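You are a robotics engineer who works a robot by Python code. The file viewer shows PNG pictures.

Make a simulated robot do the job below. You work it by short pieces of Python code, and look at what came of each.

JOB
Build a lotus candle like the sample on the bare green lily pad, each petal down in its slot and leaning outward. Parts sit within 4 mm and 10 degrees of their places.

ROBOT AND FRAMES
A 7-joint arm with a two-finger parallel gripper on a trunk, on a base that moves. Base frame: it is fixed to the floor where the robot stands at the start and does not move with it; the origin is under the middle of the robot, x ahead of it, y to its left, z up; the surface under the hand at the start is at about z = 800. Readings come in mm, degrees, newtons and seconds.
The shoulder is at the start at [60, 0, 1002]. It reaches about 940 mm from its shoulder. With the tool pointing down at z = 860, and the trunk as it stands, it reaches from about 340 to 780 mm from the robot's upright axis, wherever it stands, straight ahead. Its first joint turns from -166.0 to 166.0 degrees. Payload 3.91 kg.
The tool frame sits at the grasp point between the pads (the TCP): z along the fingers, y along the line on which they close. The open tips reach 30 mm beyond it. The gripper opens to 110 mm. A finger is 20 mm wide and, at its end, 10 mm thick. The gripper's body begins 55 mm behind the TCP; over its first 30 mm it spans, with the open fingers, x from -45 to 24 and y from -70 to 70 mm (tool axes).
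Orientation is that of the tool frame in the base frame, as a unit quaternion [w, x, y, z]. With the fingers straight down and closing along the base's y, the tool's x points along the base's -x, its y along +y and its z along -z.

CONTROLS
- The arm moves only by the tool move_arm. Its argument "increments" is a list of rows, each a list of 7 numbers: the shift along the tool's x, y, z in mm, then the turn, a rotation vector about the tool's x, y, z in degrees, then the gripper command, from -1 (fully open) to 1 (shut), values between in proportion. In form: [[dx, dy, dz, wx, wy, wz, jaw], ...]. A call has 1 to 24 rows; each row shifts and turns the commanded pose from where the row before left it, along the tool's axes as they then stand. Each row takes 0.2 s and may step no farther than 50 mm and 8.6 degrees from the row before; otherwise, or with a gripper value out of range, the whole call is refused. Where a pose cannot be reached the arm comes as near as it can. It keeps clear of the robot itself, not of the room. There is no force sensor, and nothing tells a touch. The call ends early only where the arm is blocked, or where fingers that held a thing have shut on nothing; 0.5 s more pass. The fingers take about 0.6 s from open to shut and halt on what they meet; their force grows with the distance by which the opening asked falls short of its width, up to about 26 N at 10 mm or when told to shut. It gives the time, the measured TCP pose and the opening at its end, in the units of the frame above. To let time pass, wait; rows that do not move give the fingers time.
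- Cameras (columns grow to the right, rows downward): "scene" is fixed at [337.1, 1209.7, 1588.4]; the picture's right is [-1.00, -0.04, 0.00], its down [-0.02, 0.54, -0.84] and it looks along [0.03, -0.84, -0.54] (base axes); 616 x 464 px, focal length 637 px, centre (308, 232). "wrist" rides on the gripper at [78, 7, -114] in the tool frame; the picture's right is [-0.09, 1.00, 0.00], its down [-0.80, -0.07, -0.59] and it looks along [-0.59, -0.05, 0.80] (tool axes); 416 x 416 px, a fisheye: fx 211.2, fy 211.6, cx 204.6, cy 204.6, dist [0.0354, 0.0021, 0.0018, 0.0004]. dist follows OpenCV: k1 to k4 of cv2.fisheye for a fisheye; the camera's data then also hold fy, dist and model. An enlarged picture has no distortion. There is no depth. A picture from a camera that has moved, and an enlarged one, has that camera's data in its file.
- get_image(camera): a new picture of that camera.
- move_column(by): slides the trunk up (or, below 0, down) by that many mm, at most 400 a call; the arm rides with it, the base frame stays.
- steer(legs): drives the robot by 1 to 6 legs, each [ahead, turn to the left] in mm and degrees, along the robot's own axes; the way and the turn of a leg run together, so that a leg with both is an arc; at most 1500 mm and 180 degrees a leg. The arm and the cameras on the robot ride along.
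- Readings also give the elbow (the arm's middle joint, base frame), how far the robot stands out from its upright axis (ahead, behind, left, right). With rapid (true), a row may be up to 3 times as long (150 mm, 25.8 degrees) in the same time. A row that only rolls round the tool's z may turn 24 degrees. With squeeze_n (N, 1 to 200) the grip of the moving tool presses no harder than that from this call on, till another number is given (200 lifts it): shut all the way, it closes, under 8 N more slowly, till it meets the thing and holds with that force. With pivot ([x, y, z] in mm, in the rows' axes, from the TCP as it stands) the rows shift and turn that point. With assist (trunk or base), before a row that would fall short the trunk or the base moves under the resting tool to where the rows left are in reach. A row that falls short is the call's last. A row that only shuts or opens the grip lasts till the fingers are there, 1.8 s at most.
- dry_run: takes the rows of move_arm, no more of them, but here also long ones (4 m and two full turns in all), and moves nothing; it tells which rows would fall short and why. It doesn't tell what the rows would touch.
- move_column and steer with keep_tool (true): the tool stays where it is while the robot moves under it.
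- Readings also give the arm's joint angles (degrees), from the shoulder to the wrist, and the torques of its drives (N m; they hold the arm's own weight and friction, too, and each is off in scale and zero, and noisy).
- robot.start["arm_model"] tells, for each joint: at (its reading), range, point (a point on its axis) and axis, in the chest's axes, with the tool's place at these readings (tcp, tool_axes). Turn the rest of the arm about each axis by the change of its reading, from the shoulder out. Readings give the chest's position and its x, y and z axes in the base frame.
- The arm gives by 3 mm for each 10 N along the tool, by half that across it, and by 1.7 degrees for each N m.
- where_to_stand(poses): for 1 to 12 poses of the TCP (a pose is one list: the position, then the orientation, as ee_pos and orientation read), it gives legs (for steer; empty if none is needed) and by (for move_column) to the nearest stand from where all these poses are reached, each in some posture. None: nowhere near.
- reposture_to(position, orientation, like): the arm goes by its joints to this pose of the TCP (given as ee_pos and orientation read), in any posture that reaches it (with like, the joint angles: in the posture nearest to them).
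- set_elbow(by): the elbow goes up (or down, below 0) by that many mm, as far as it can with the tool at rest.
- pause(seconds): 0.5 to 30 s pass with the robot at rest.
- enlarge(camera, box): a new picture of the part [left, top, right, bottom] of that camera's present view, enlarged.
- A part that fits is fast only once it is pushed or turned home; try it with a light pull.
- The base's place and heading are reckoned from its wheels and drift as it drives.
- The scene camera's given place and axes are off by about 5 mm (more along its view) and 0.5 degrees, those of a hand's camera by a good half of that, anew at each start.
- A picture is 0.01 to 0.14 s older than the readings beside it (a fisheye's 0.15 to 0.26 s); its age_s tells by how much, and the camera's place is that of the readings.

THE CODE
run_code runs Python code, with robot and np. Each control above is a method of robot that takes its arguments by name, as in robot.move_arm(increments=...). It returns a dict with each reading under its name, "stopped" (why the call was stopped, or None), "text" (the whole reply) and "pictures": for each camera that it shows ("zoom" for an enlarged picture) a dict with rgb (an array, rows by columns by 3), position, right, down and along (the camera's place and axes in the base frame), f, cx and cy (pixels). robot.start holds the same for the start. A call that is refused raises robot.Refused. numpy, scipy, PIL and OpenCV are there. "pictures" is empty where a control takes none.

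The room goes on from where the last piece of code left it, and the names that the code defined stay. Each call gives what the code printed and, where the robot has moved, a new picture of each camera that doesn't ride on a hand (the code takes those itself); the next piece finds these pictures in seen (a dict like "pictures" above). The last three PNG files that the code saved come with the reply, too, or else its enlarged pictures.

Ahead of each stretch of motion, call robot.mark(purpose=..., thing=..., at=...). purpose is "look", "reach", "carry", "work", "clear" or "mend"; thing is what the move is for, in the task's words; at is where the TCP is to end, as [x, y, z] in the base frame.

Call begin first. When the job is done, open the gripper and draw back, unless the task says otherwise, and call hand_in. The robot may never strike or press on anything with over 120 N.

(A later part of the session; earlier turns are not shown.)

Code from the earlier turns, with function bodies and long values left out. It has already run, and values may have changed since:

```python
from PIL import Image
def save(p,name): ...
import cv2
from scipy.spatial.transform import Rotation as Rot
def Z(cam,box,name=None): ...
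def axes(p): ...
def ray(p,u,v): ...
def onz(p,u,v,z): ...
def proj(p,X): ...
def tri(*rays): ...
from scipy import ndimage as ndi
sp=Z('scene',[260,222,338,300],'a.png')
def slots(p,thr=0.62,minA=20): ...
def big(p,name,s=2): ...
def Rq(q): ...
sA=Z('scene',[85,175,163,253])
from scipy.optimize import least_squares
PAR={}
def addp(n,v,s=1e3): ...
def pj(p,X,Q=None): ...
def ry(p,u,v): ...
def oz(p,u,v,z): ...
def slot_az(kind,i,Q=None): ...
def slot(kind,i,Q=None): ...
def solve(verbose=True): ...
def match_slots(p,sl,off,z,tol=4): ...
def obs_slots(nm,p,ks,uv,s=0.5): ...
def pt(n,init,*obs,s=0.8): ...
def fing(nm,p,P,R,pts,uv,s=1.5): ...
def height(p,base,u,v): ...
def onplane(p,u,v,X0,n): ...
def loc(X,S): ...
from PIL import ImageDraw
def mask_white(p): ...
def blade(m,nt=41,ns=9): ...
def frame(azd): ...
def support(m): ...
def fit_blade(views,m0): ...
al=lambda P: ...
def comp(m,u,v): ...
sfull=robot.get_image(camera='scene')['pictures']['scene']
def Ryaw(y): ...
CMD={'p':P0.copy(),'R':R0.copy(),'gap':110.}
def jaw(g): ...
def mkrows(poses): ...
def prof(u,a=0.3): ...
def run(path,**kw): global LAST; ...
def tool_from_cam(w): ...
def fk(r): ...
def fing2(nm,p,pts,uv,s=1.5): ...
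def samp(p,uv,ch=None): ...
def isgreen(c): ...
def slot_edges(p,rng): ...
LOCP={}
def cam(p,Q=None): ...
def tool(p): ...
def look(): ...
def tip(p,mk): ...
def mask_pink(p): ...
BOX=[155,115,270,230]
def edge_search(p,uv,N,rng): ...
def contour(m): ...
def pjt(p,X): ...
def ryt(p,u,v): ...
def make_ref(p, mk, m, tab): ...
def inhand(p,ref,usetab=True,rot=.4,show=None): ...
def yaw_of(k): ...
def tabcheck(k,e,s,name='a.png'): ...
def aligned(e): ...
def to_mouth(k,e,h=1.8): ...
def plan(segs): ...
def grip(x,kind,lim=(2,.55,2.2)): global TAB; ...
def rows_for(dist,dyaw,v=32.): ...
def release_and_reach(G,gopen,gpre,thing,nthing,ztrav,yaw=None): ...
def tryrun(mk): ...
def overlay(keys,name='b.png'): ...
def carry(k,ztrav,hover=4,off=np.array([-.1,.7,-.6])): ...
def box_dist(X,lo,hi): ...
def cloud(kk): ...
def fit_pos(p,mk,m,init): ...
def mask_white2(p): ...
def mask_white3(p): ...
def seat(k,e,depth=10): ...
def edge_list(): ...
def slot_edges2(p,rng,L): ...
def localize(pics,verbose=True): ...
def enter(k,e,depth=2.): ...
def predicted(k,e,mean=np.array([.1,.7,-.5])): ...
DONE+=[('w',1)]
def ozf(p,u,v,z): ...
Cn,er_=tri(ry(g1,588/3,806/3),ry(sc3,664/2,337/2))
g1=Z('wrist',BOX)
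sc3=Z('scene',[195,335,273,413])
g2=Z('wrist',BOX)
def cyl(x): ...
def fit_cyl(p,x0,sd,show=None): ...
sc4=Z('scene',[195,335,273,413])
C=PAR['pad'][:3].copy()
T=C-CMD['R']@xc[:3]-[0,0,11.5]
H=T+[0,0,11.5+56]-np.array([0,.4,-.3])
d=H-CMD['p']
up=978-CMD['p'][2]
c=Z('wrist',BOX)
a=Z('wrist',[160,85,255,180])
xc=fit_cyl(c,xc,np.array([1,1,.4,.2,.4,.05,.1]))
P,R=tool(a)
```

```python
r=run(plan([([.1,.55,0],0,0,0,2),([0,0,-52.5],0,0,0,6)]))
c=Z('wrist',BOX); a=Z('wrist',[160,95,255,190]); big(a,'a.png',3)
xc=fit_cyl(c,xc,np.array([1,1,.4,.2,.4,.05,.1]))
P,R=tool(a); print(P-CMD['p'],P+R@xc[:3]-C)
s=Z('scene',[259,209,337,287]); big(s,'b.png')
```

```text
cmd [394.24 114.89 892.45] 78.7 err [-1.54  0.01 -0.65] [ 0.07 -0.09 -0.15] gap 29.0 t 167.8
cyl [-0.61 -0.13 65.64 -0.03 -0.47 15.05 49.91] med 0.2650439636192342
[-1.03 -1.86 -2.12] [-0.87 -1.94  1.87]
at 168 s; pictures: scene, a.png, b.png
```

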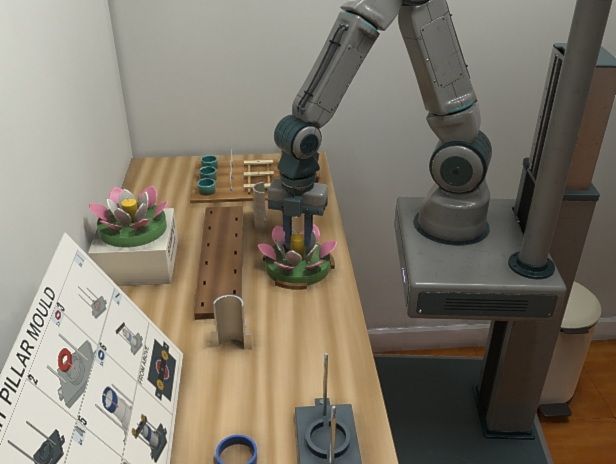

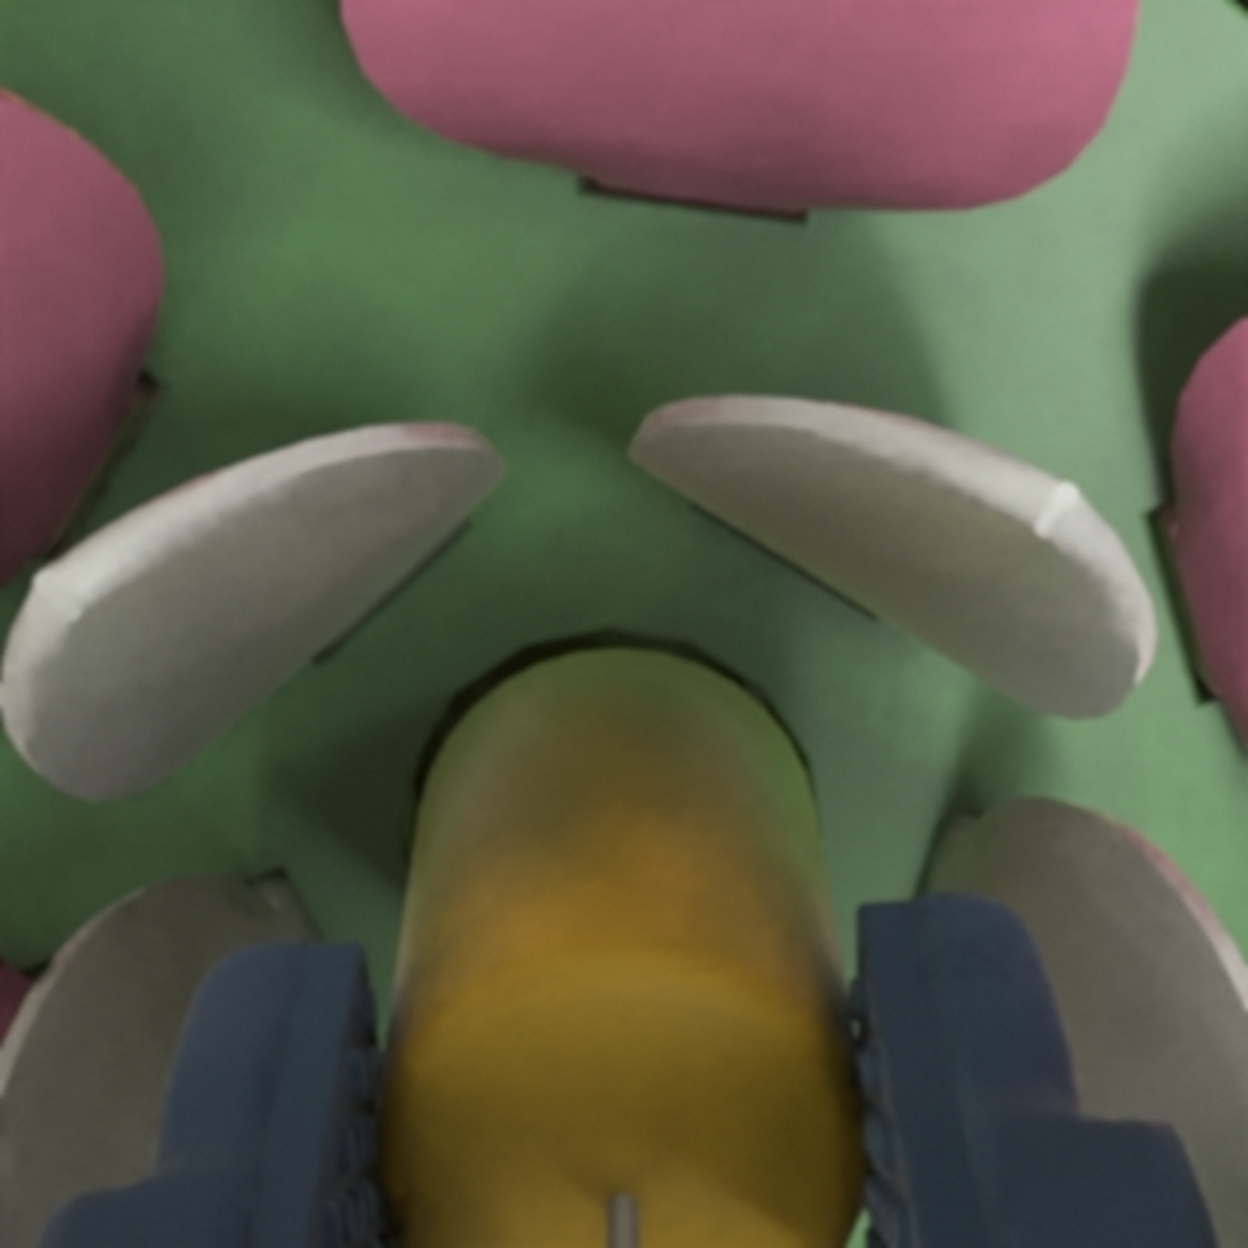

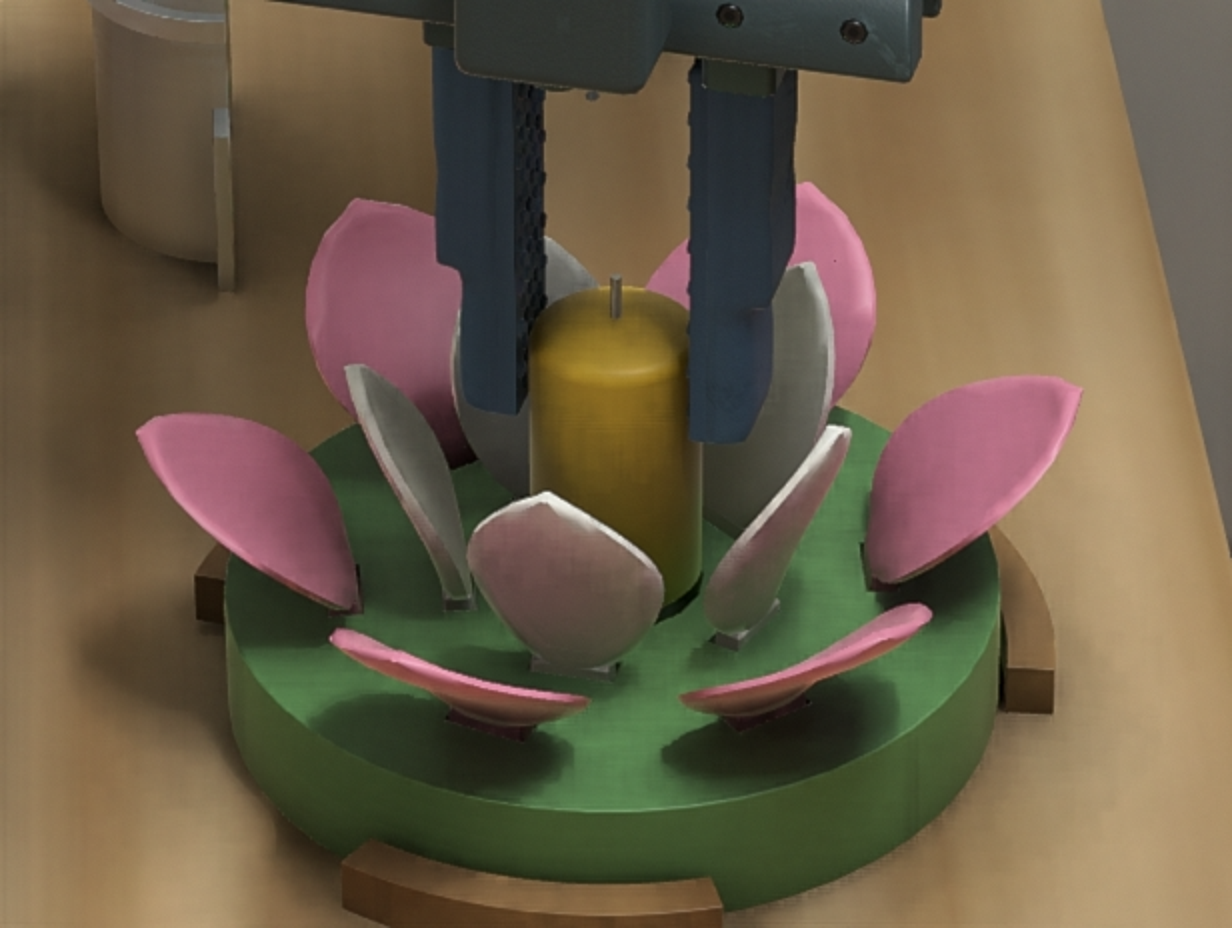

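```python
cs=[(('p',4),1,579,195),(('p',4),-1,806,222),(('w',3),1,692,506),(('w',3),-1,875,620),(('w',4),-1,471,527),(('w',4),1,318,665),(('p',3),1,1147,512),(('p',3),-1,1198,705),(('p',5),-1,160,383),(('w',0),-1,283,866),(('w',2),1,952,811)]
Xc=np.array([slot(*q[0])+frame(slot_az(*q[0]))@[-2.95,7.6*q[1],0] for q in cs]); Uc=np.array([q[2:] for q in cs])/3
a['pose']='cz'; c['pose']='cz'
def res(x):
    LOCP['cz']=x; return np.r_[x/np.array([2,2,2,.15,.15,.15]),((pj(a,Xc)-Uc)/.5).ravel()]
S_=least_squares(res,np.zeros(6),loss='soft_l1'); print(S_.x,res(S_.x)[6:]*.5)
P,R=tool(a); B=P+R@xc[:3]; print('off',P-CMD['p'],'bottom',B-C)
for q in ((610,628),(690,641),(760,684),(528,646),(458,692),(415,763)): 
    X=oz(a,q[0]/3,q[1]/3,C[2])-C; print(np.linalg.norm(X).round(2),end=' ')
print('\nwick pred',pj(s,B+[0,0,59.5])*2,'obs 616,278; sides',pj(s,B+np.array([[15,0,20],[-15,0,20]]))*2)
im=s['rgb'].astype(float); print(np.argsort(-np.linalg.norm(np.diff(im[238:243].mean(0),axis=0),axis=1)[255:360])[:6]+256)
print('pad rim',pj(s,C+np.array([[67.2,0,0],[-67.2,0,0]]))*2, 'obs 224,1000; at start', pj(sp,C)*2, 'obs',(106+494))
```

```text
[ 0.15  1.83 -0.09  0.03 -0.   -0.09] [ 0.02 -1.    0.78  0.22  0.94  0.19 -0.67 -0.74 -0.64 -0.1  -0.59  0.24
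 -0.28 -0.27  1.28  0.23  1.52  1.08  0.01 -0.26 -3.15  0.21]
off [-0.76 -0.02 -2.18] bottom [-0.59 -0.06  1.81]
15.94 16.06 16.11 15.81 15.85 15.71 
wick pred [[614.86 285.95]] obs 616,278; sides [[529.44 474.3 ]
 [701.88 478.74]]
[265 351 350 266 352 349]
pad rim [[230.37 569.24]
 [996.03 589.25]] obs 224,1000; at start [[600.64 424.63]] obs 600
at 168 s; pictures: none, as the robot has not moved
```

```python
u,v=pj(s,C)[0].astype(int); z=12; u0,v0=u-10,v-35
im=Image.fromarray(np.clip(s['rgb'][v0:v0+75,u0:u0+75]*1.8,0,255).astype('uint8')).resize((75*z,75*z),Image.BICUBIC); dr=ImageDraw.Draw(im)
for cen,rad,col,st in ((B,14.9,(255,0,0),10),(C,15.9,(0,255,255),22.5)):
    for t in np.radians(6.7+np.arange(0,360,st)):
        if np.sin(t)>-.2:
            q=(pj(s,cen+[rad*np.cos(t),rad*np.sin(t),0])[0]-[u0,v0])*z; dr.ellipse([q[0]-3,q[1]-3,q[0]+3,q[1]+3],fill=col)
im.save('a.png')
```

```text
at 168 s; pictures: a.png
```

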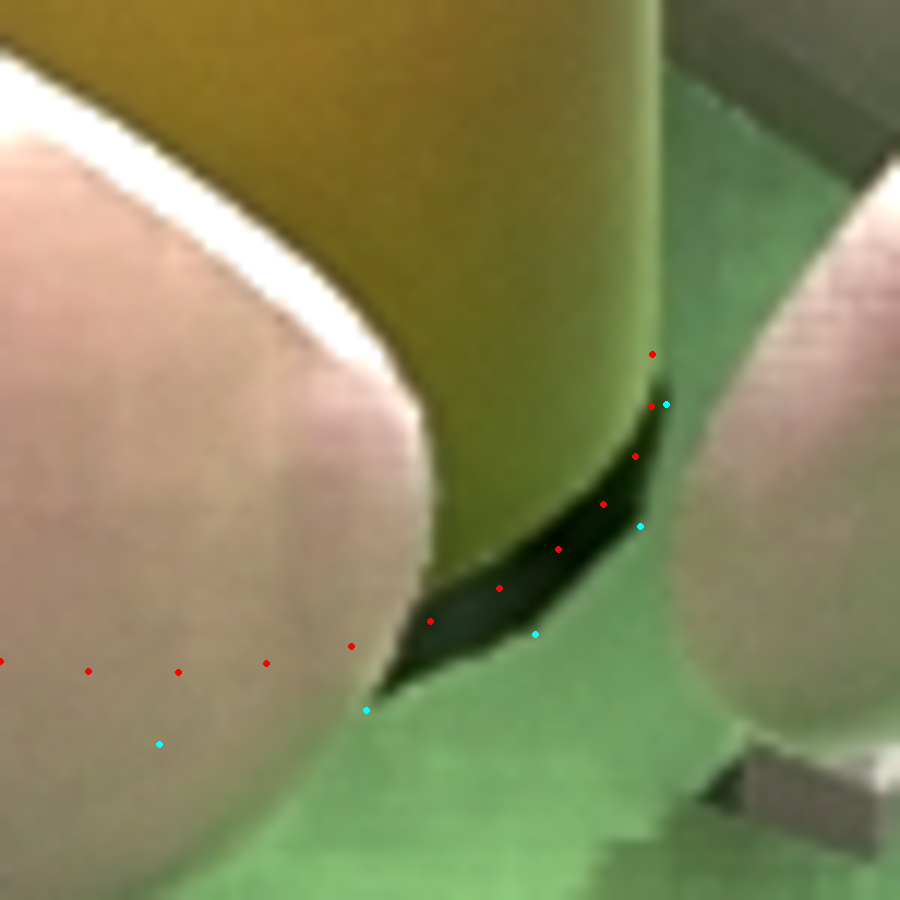

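```python
t0=np.array(LAST['joint torques']); s0=s
r=run(plan([([.5,.2,0],0,0,0,1),([0,0,-6,],0,0,.8,3)]))
print(t0,r['joint torques'])
c=Z('wrist',BOX); a=Z('wrist',[160,95,255,190]); big(a,'a.png',2)
x2=fit_cyl(c,xc,np.array([1,1,.8,.2,.4,.05,.1]))
s=Z('scene',[259,209,337,287]); big(s,'b.png')
def shift(s0,s1,box):
    x0,y0,x1,y1=box; m=cv2.matchTemplate(s1['rgb'][y0-15:y1+45,x0-10:x1+10],s0['rgb'][y0:y1,x0:x1],cv2.TM_CCOEFF_NORMED); j=np.unravel_index(m.argmax(),m.shape); return j[1]-10,j[0]-15,m.max()
ppm=(pj(s,C+[0,0,45])-pj(s,C+[0,0,55]))[0,1]/10
sh=shift(s0,s,(285,148,335,205)); print(sh,'down mm',sh[1]/ppm)
```

```text
cmd [394.74 115.09 886.45] 78.7 err [-2.24 -0.69 -0.95] [ 0.07 -0.09 -0.15] gap 29.0 t 168.9
[  0.08 -11.15   2.22  -6.04  -0.03   0.06   0.1 ] [-0.14, -11.45, 2.19, -5.98, -0.03, 0.03, 0.12]
cyl [-1.6  -0.11 65.65 -0.09 -1.81 15.14 49.81] med 0.5770289753990094
(np.int64(0), np.int64(13), np.float32(0.9707554)) down mm 5.35138758367021
at 169 s; pictures: scene, a.png, b.png
```

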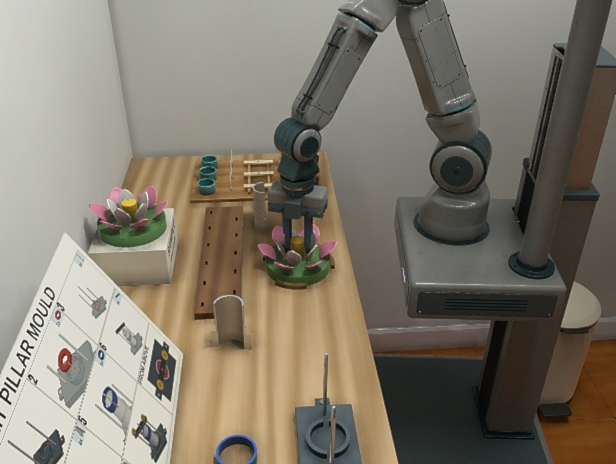

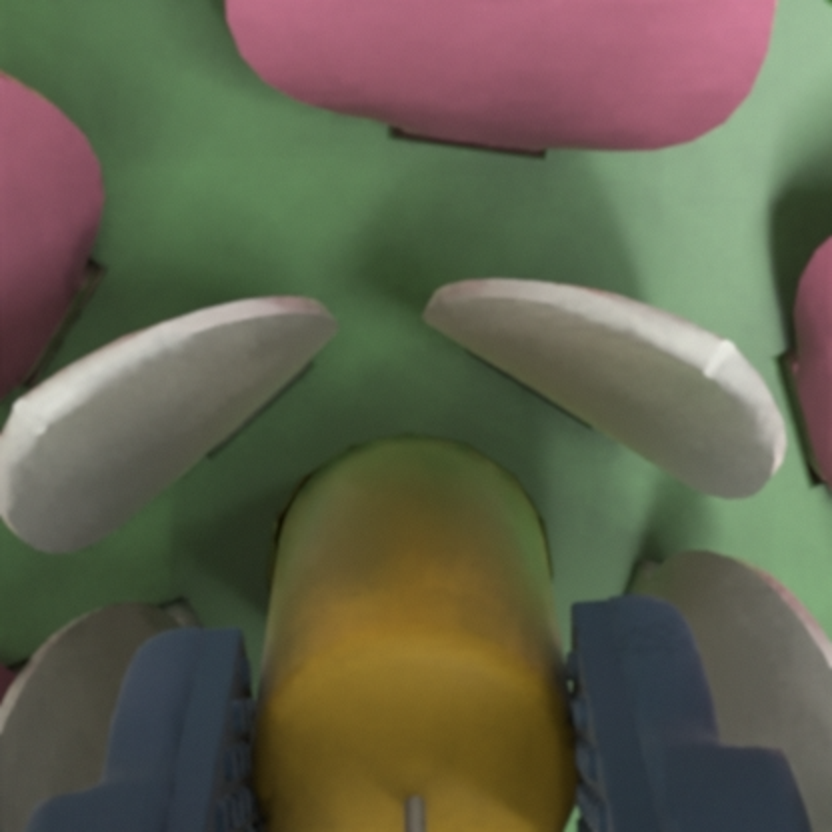

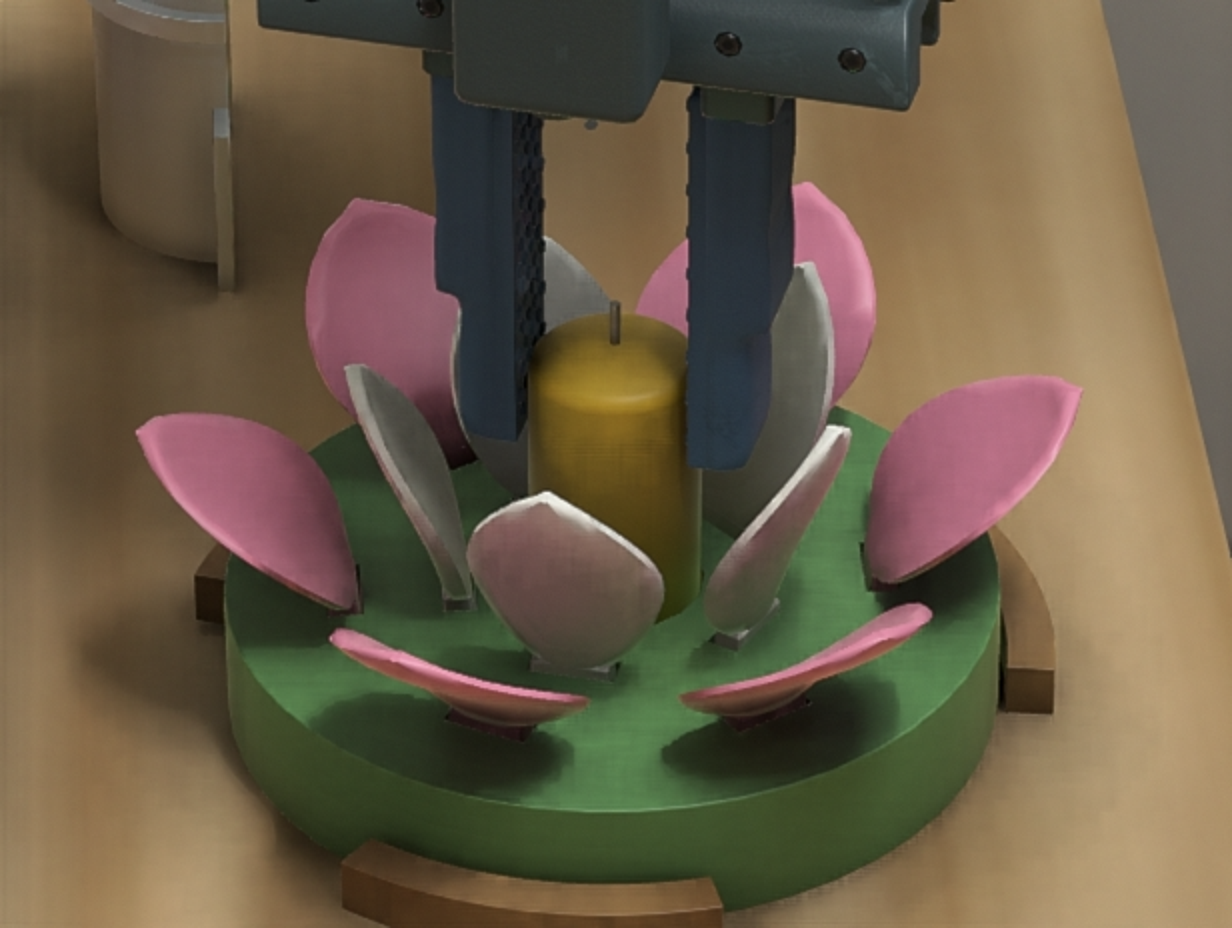

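```python
r=run(plan([([.2,0,-8.8],0,0,0,3)]))
print(t0,r['joint torques'])
s=Z('scene',[259,209,337,287]); big(s,'b.png')
sh=shift(s0,s,(285,148,335,205)); print(sh,'down mm',sh[1]/ppm)
```

```text
cmd [394.94 115.09 877.65] 78.7 err [-1.14 -0.49  0.65] [ 0.07 -0.09 -0.15] gap 29.0 t 170.0
[  0.08 -11.15   2.22  -6.04  -0.03   0.06   0.1 ] [-0.39, -11.07, 2.15, -5.19, -0.11, 0.01, 0.17]
(np.int64(-2), np.int64(30), np.float32(0.9357031)) down mm 12.349355962315869
at 170 s; pictures: scene, b.png
```

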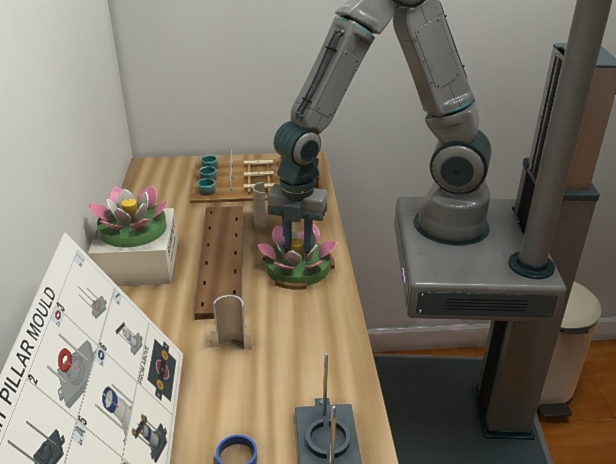

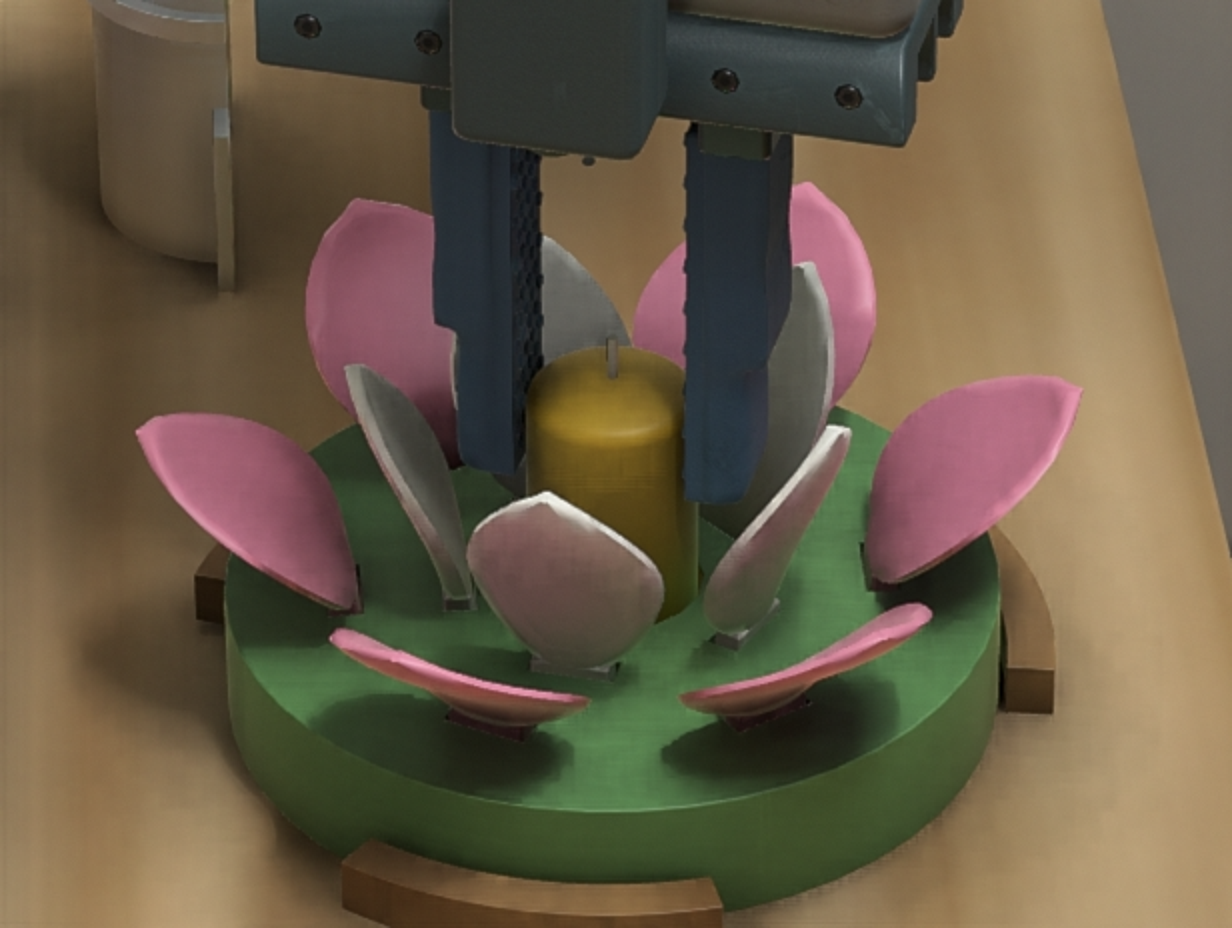

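```python
robot.mark(purpose='clear',thing='candle',at=(CMD['p']+[0,0,125]).tolist())
run([(CMD['p'],CMD['yaw'],35)])
r=run(plan([([0,0,125],0,0,0,8),([0,0,0],0,75,4,8)]))
sov=overlay(DONE,'a.png')
sA2=Z('scene',[85,175,163,253]); s=Z('scene',[259,209,337,287])
Image.fromarray(np.hstack([sA2['rgb'],s['rgb']])).save('b.png')
wf=Z('wrist',[150,85,270,205]); big(wf,'c.png',3)
print('sample diff',np.abs(ndi.gaussian_filter(sA2['rgb'].astype(float)/sA2['rgb'].mean()-sA['rgb']/sA['rgb'].mean(),(1,1,0))).mean())
print(shift(s0,s,(285,148,335,205)))
```

```text
cmd [394.94 115.09 877.65] 78.7 err [-3.04 -0.29 -1.35] [-0.1  -0.23 -0.15] gap 34.6 t 171.1
cmd [ 394.94  115.09 1002.65] 78.7 err [-1.04 -1.39 -0.05] [0.02 0.16 0.1 ] gap 109.8 t 173.3
sample diff 0.005074079594267743
(np.int64(10), np.int64(15), np.float32(0.57581323))
at 173 s; pictures: scene, a.png, b.png, c.png
```

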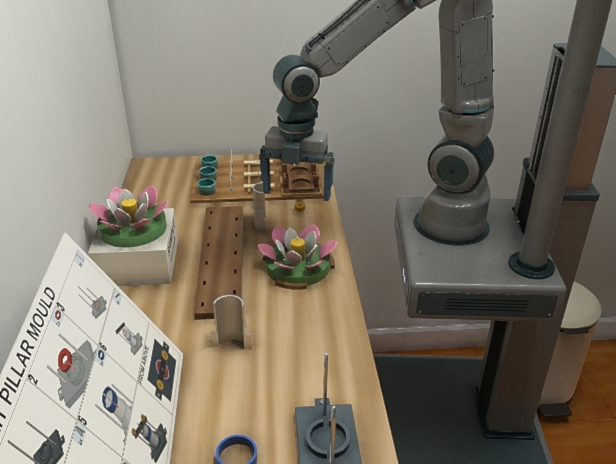

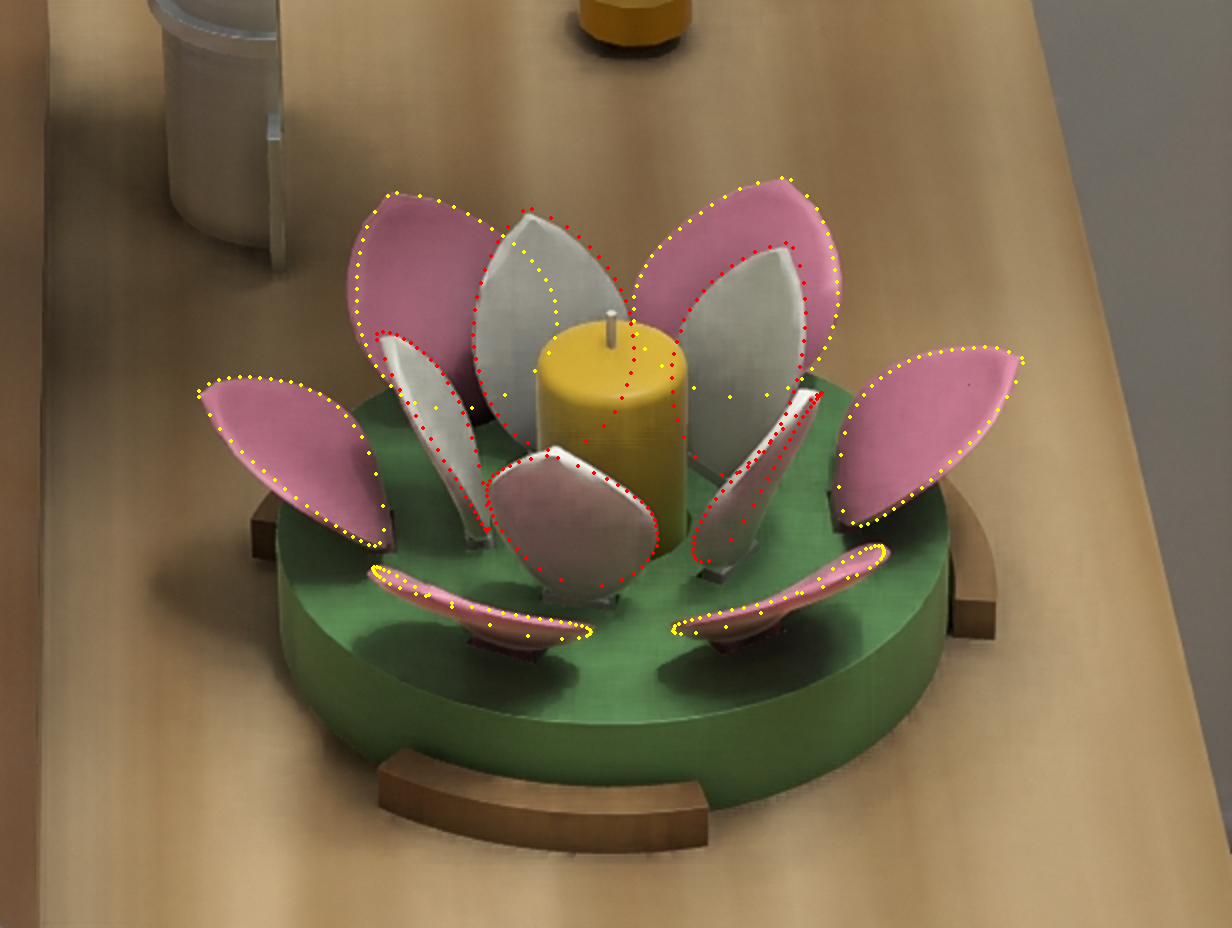

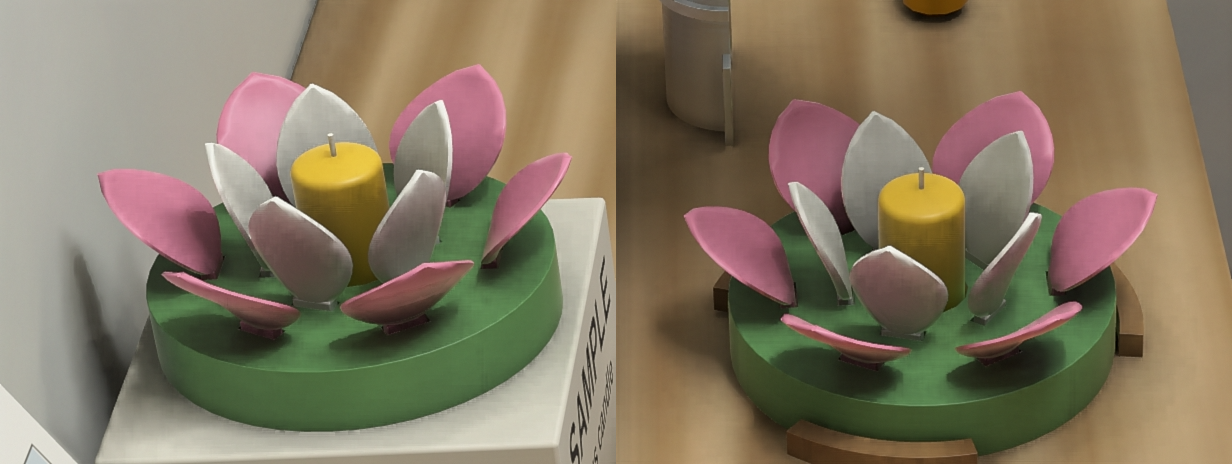

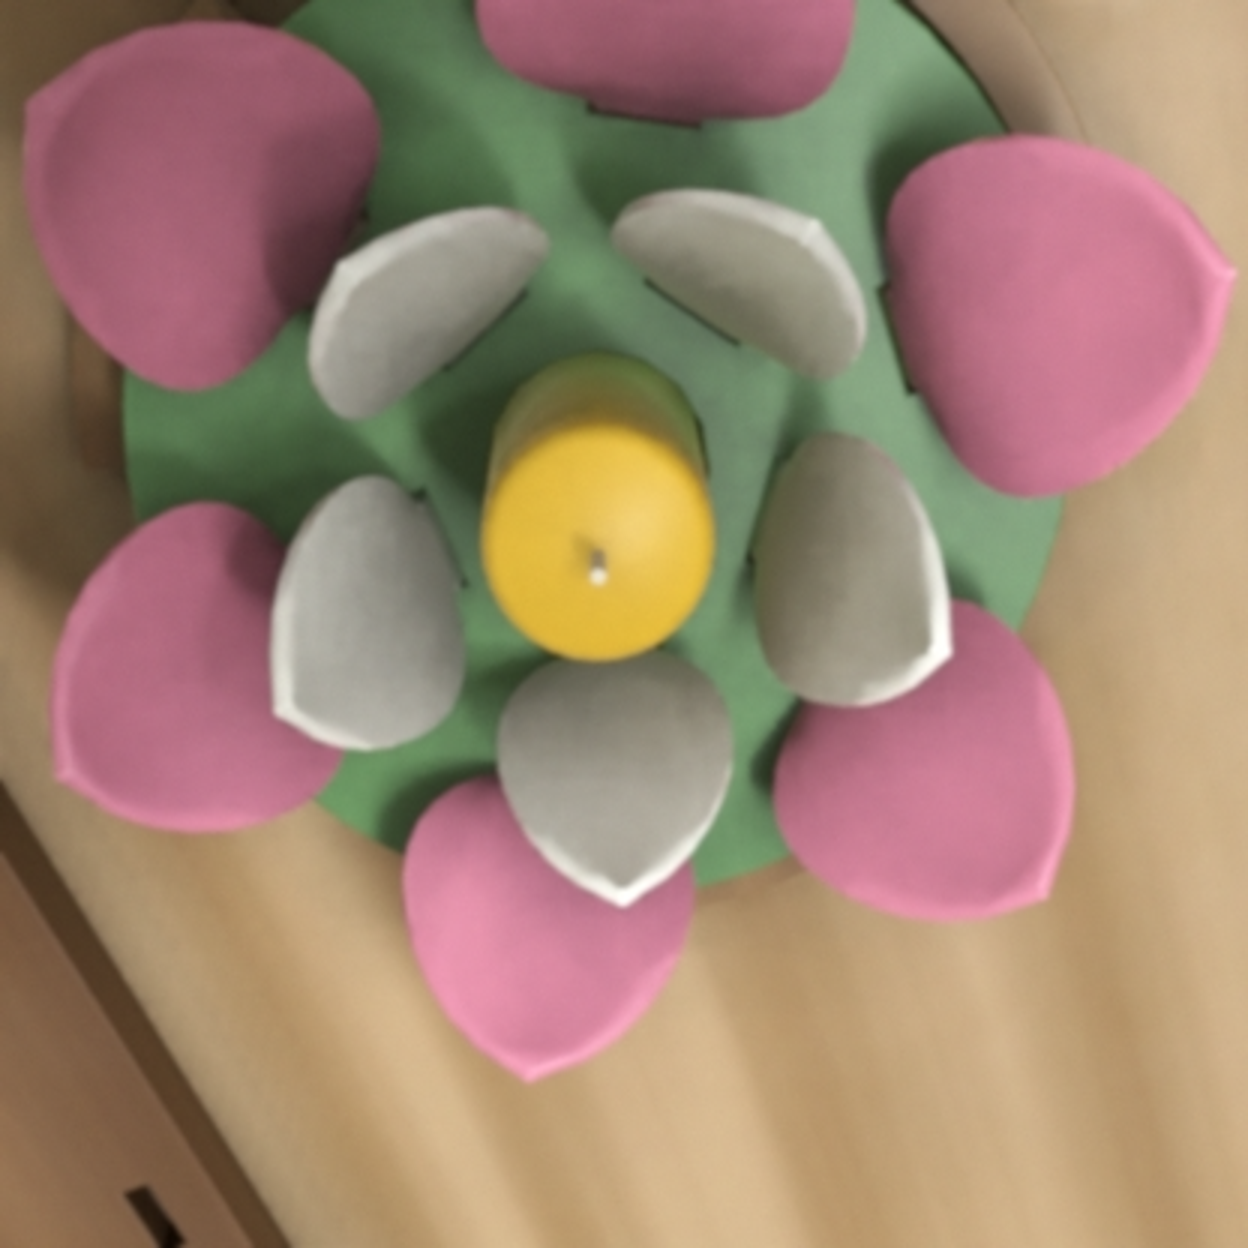

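```python
pts={'wick':((598,576),(611,313),(660,270)),'p0':((57,781),(199,394),(196,352)),'p2':((1047,899),None,None),'p3':((1238,272),(1022,358),(1143,314)),'p5':((27,103),(392,193),(508,146)),
'w0':((275,713),(381,339),(412,288)),'w1':((623,908),(553,451),(549,398)),'w2':((952,655),(817,394),(840,343)),'w3':((817,221),(784,248),(882,201)),'w4':((340,261),(528,213),(625,168))}
X={n:tri(ry(wf,a_[0]/3,a_[1]/3),ry(sov,b_[0]/2,b_[1]/2))[0]-C for n,(a_,b_,c_) in pts.items() if b_}
ns=list(X); U=np.array([pts[n][2] for n in ns])/2; XX=np.array([X[n] for n in ns])
S_=least_squares(lambda t:(pj(sA2,XX+t)-U).ravel(),[737,112,905.]); sc_=sA2['f']/((S_.x-cam(sA2)[0])@cam(sA2)[1][:,2])
print('sample centre',S_.x)
for n,d in zip(ns,S_.fun.reshape(-1,2)/sc_): print(n,'r %.1f az %.1f h %.1f'%(np.hypot(*X[n][:2]),np.degrees(np.arctan2(X[n][1],X[n][0]))%360,X[n][2]),'vs sample mm',d)
now=robot.get_image(camera='scene')['pictures']['scene']
Image.fromarray(np.hstack([sfull['rgb'],now['rgb']])).save('a.png')
```

```text
sample centre [762.14  33.28 860.98]
wick r 2.5 az 283.0 h 49.2 vs sample mm [-0.05 -1.46]
p0 r 82.3 az 6.0 h 34.7 vs sample mm [ 2.01 -0.04]
p3 r 82.1 az 188.3 h 34.6 vs sample mm [-1.92  0.54]
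p5 r 83.8 az 306.5 h 35.0 vs sample mm [-0.32  0.75]
w0 r 46.1 az 5.0 h 46.0 vs sample mm [-1.82  0.3 ]
w1 r 43.9 az 77.6 h 46.9 vs sample mm [-1.65  0.54]
w2 r 45.2 az 153.4 h 46.3 vs sample mm [2.92 0.38]
w3 r 46.6 az 224.7 h 46.0 vs sample mm [ 1.48 -0.3 ]
w4 r 47.9 az 294.2 h 45.9 vs sample mm [-0.67 -0.72]
at 173 s; pictures: a.png
```

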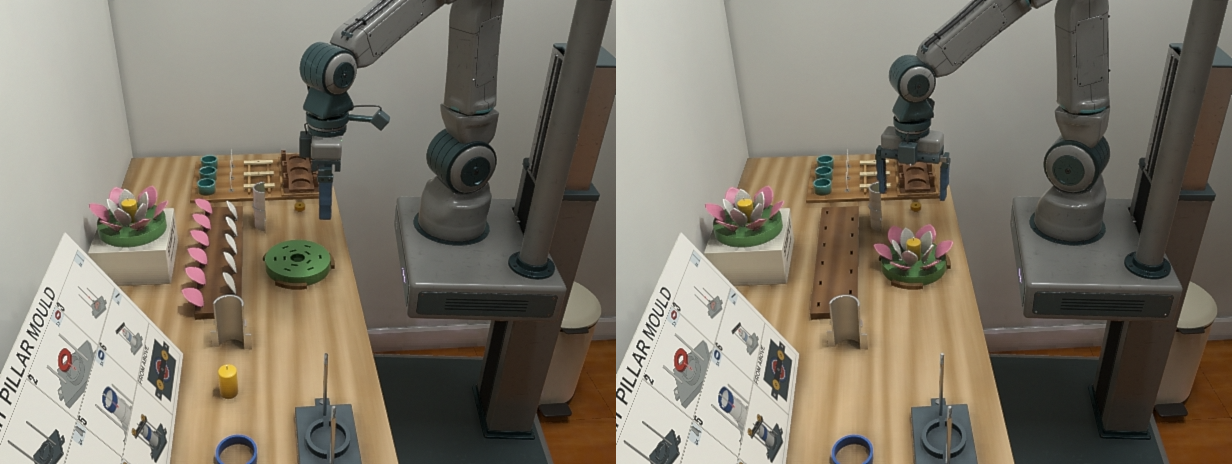

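```python
off=X['wick']*[1,1,0]
def model(t):
    out=[]
    for n in ns:
        Y=X[n]-off+[0,0,1.7]
        if n!='wick':
            F=frame(slot_az(n[0],int(n[1]))); b=slot(n[0],int(n[1]))-C-[0,0,5]
            Y=b+Rot.from_rotvec(-F[:,1]*np.radians(t[2] if n[0]=='p' else t[3])).apply(Y-b)
        out.append(Y+[t[0],t[1],904.5])
    return np.array(out)
S_=least_squares(lambda t:(pj(sA2,model(t))-U).ravel(),[737,112,3,3.]); sc_=sA2['f']/((np.r_[S_.x[:2],940]-cam(sA2)[0])@cam(sA2)[1][:,2])
print('sample xy, extra lean pink/white deg',S_.x); print(dict(zip(ns,(S_.fun.reshape(-1,2)/sc_).round(1).tolist())))
```

```text
sample xy, extra lean pink/white deg [733.37 111.1    5.16   5.5 ]
{'wick': [0.2, -0.0], 'p0': [-0.0, -0.3], 'p3': [0.0, 0.0], 'p5': [-1.0, -0.3], 'w0': [0.4, 0.4], 'w1': [-0.4, -0.5], 'w2': [1.3, -0.2], 'w3': [-0.3, 0.5], 'w4': [-0.2, 0.4]}
at 173 s; pictures: none, as the robot has not moved
```

Request:
hand_in()

```text
Handed in.
```

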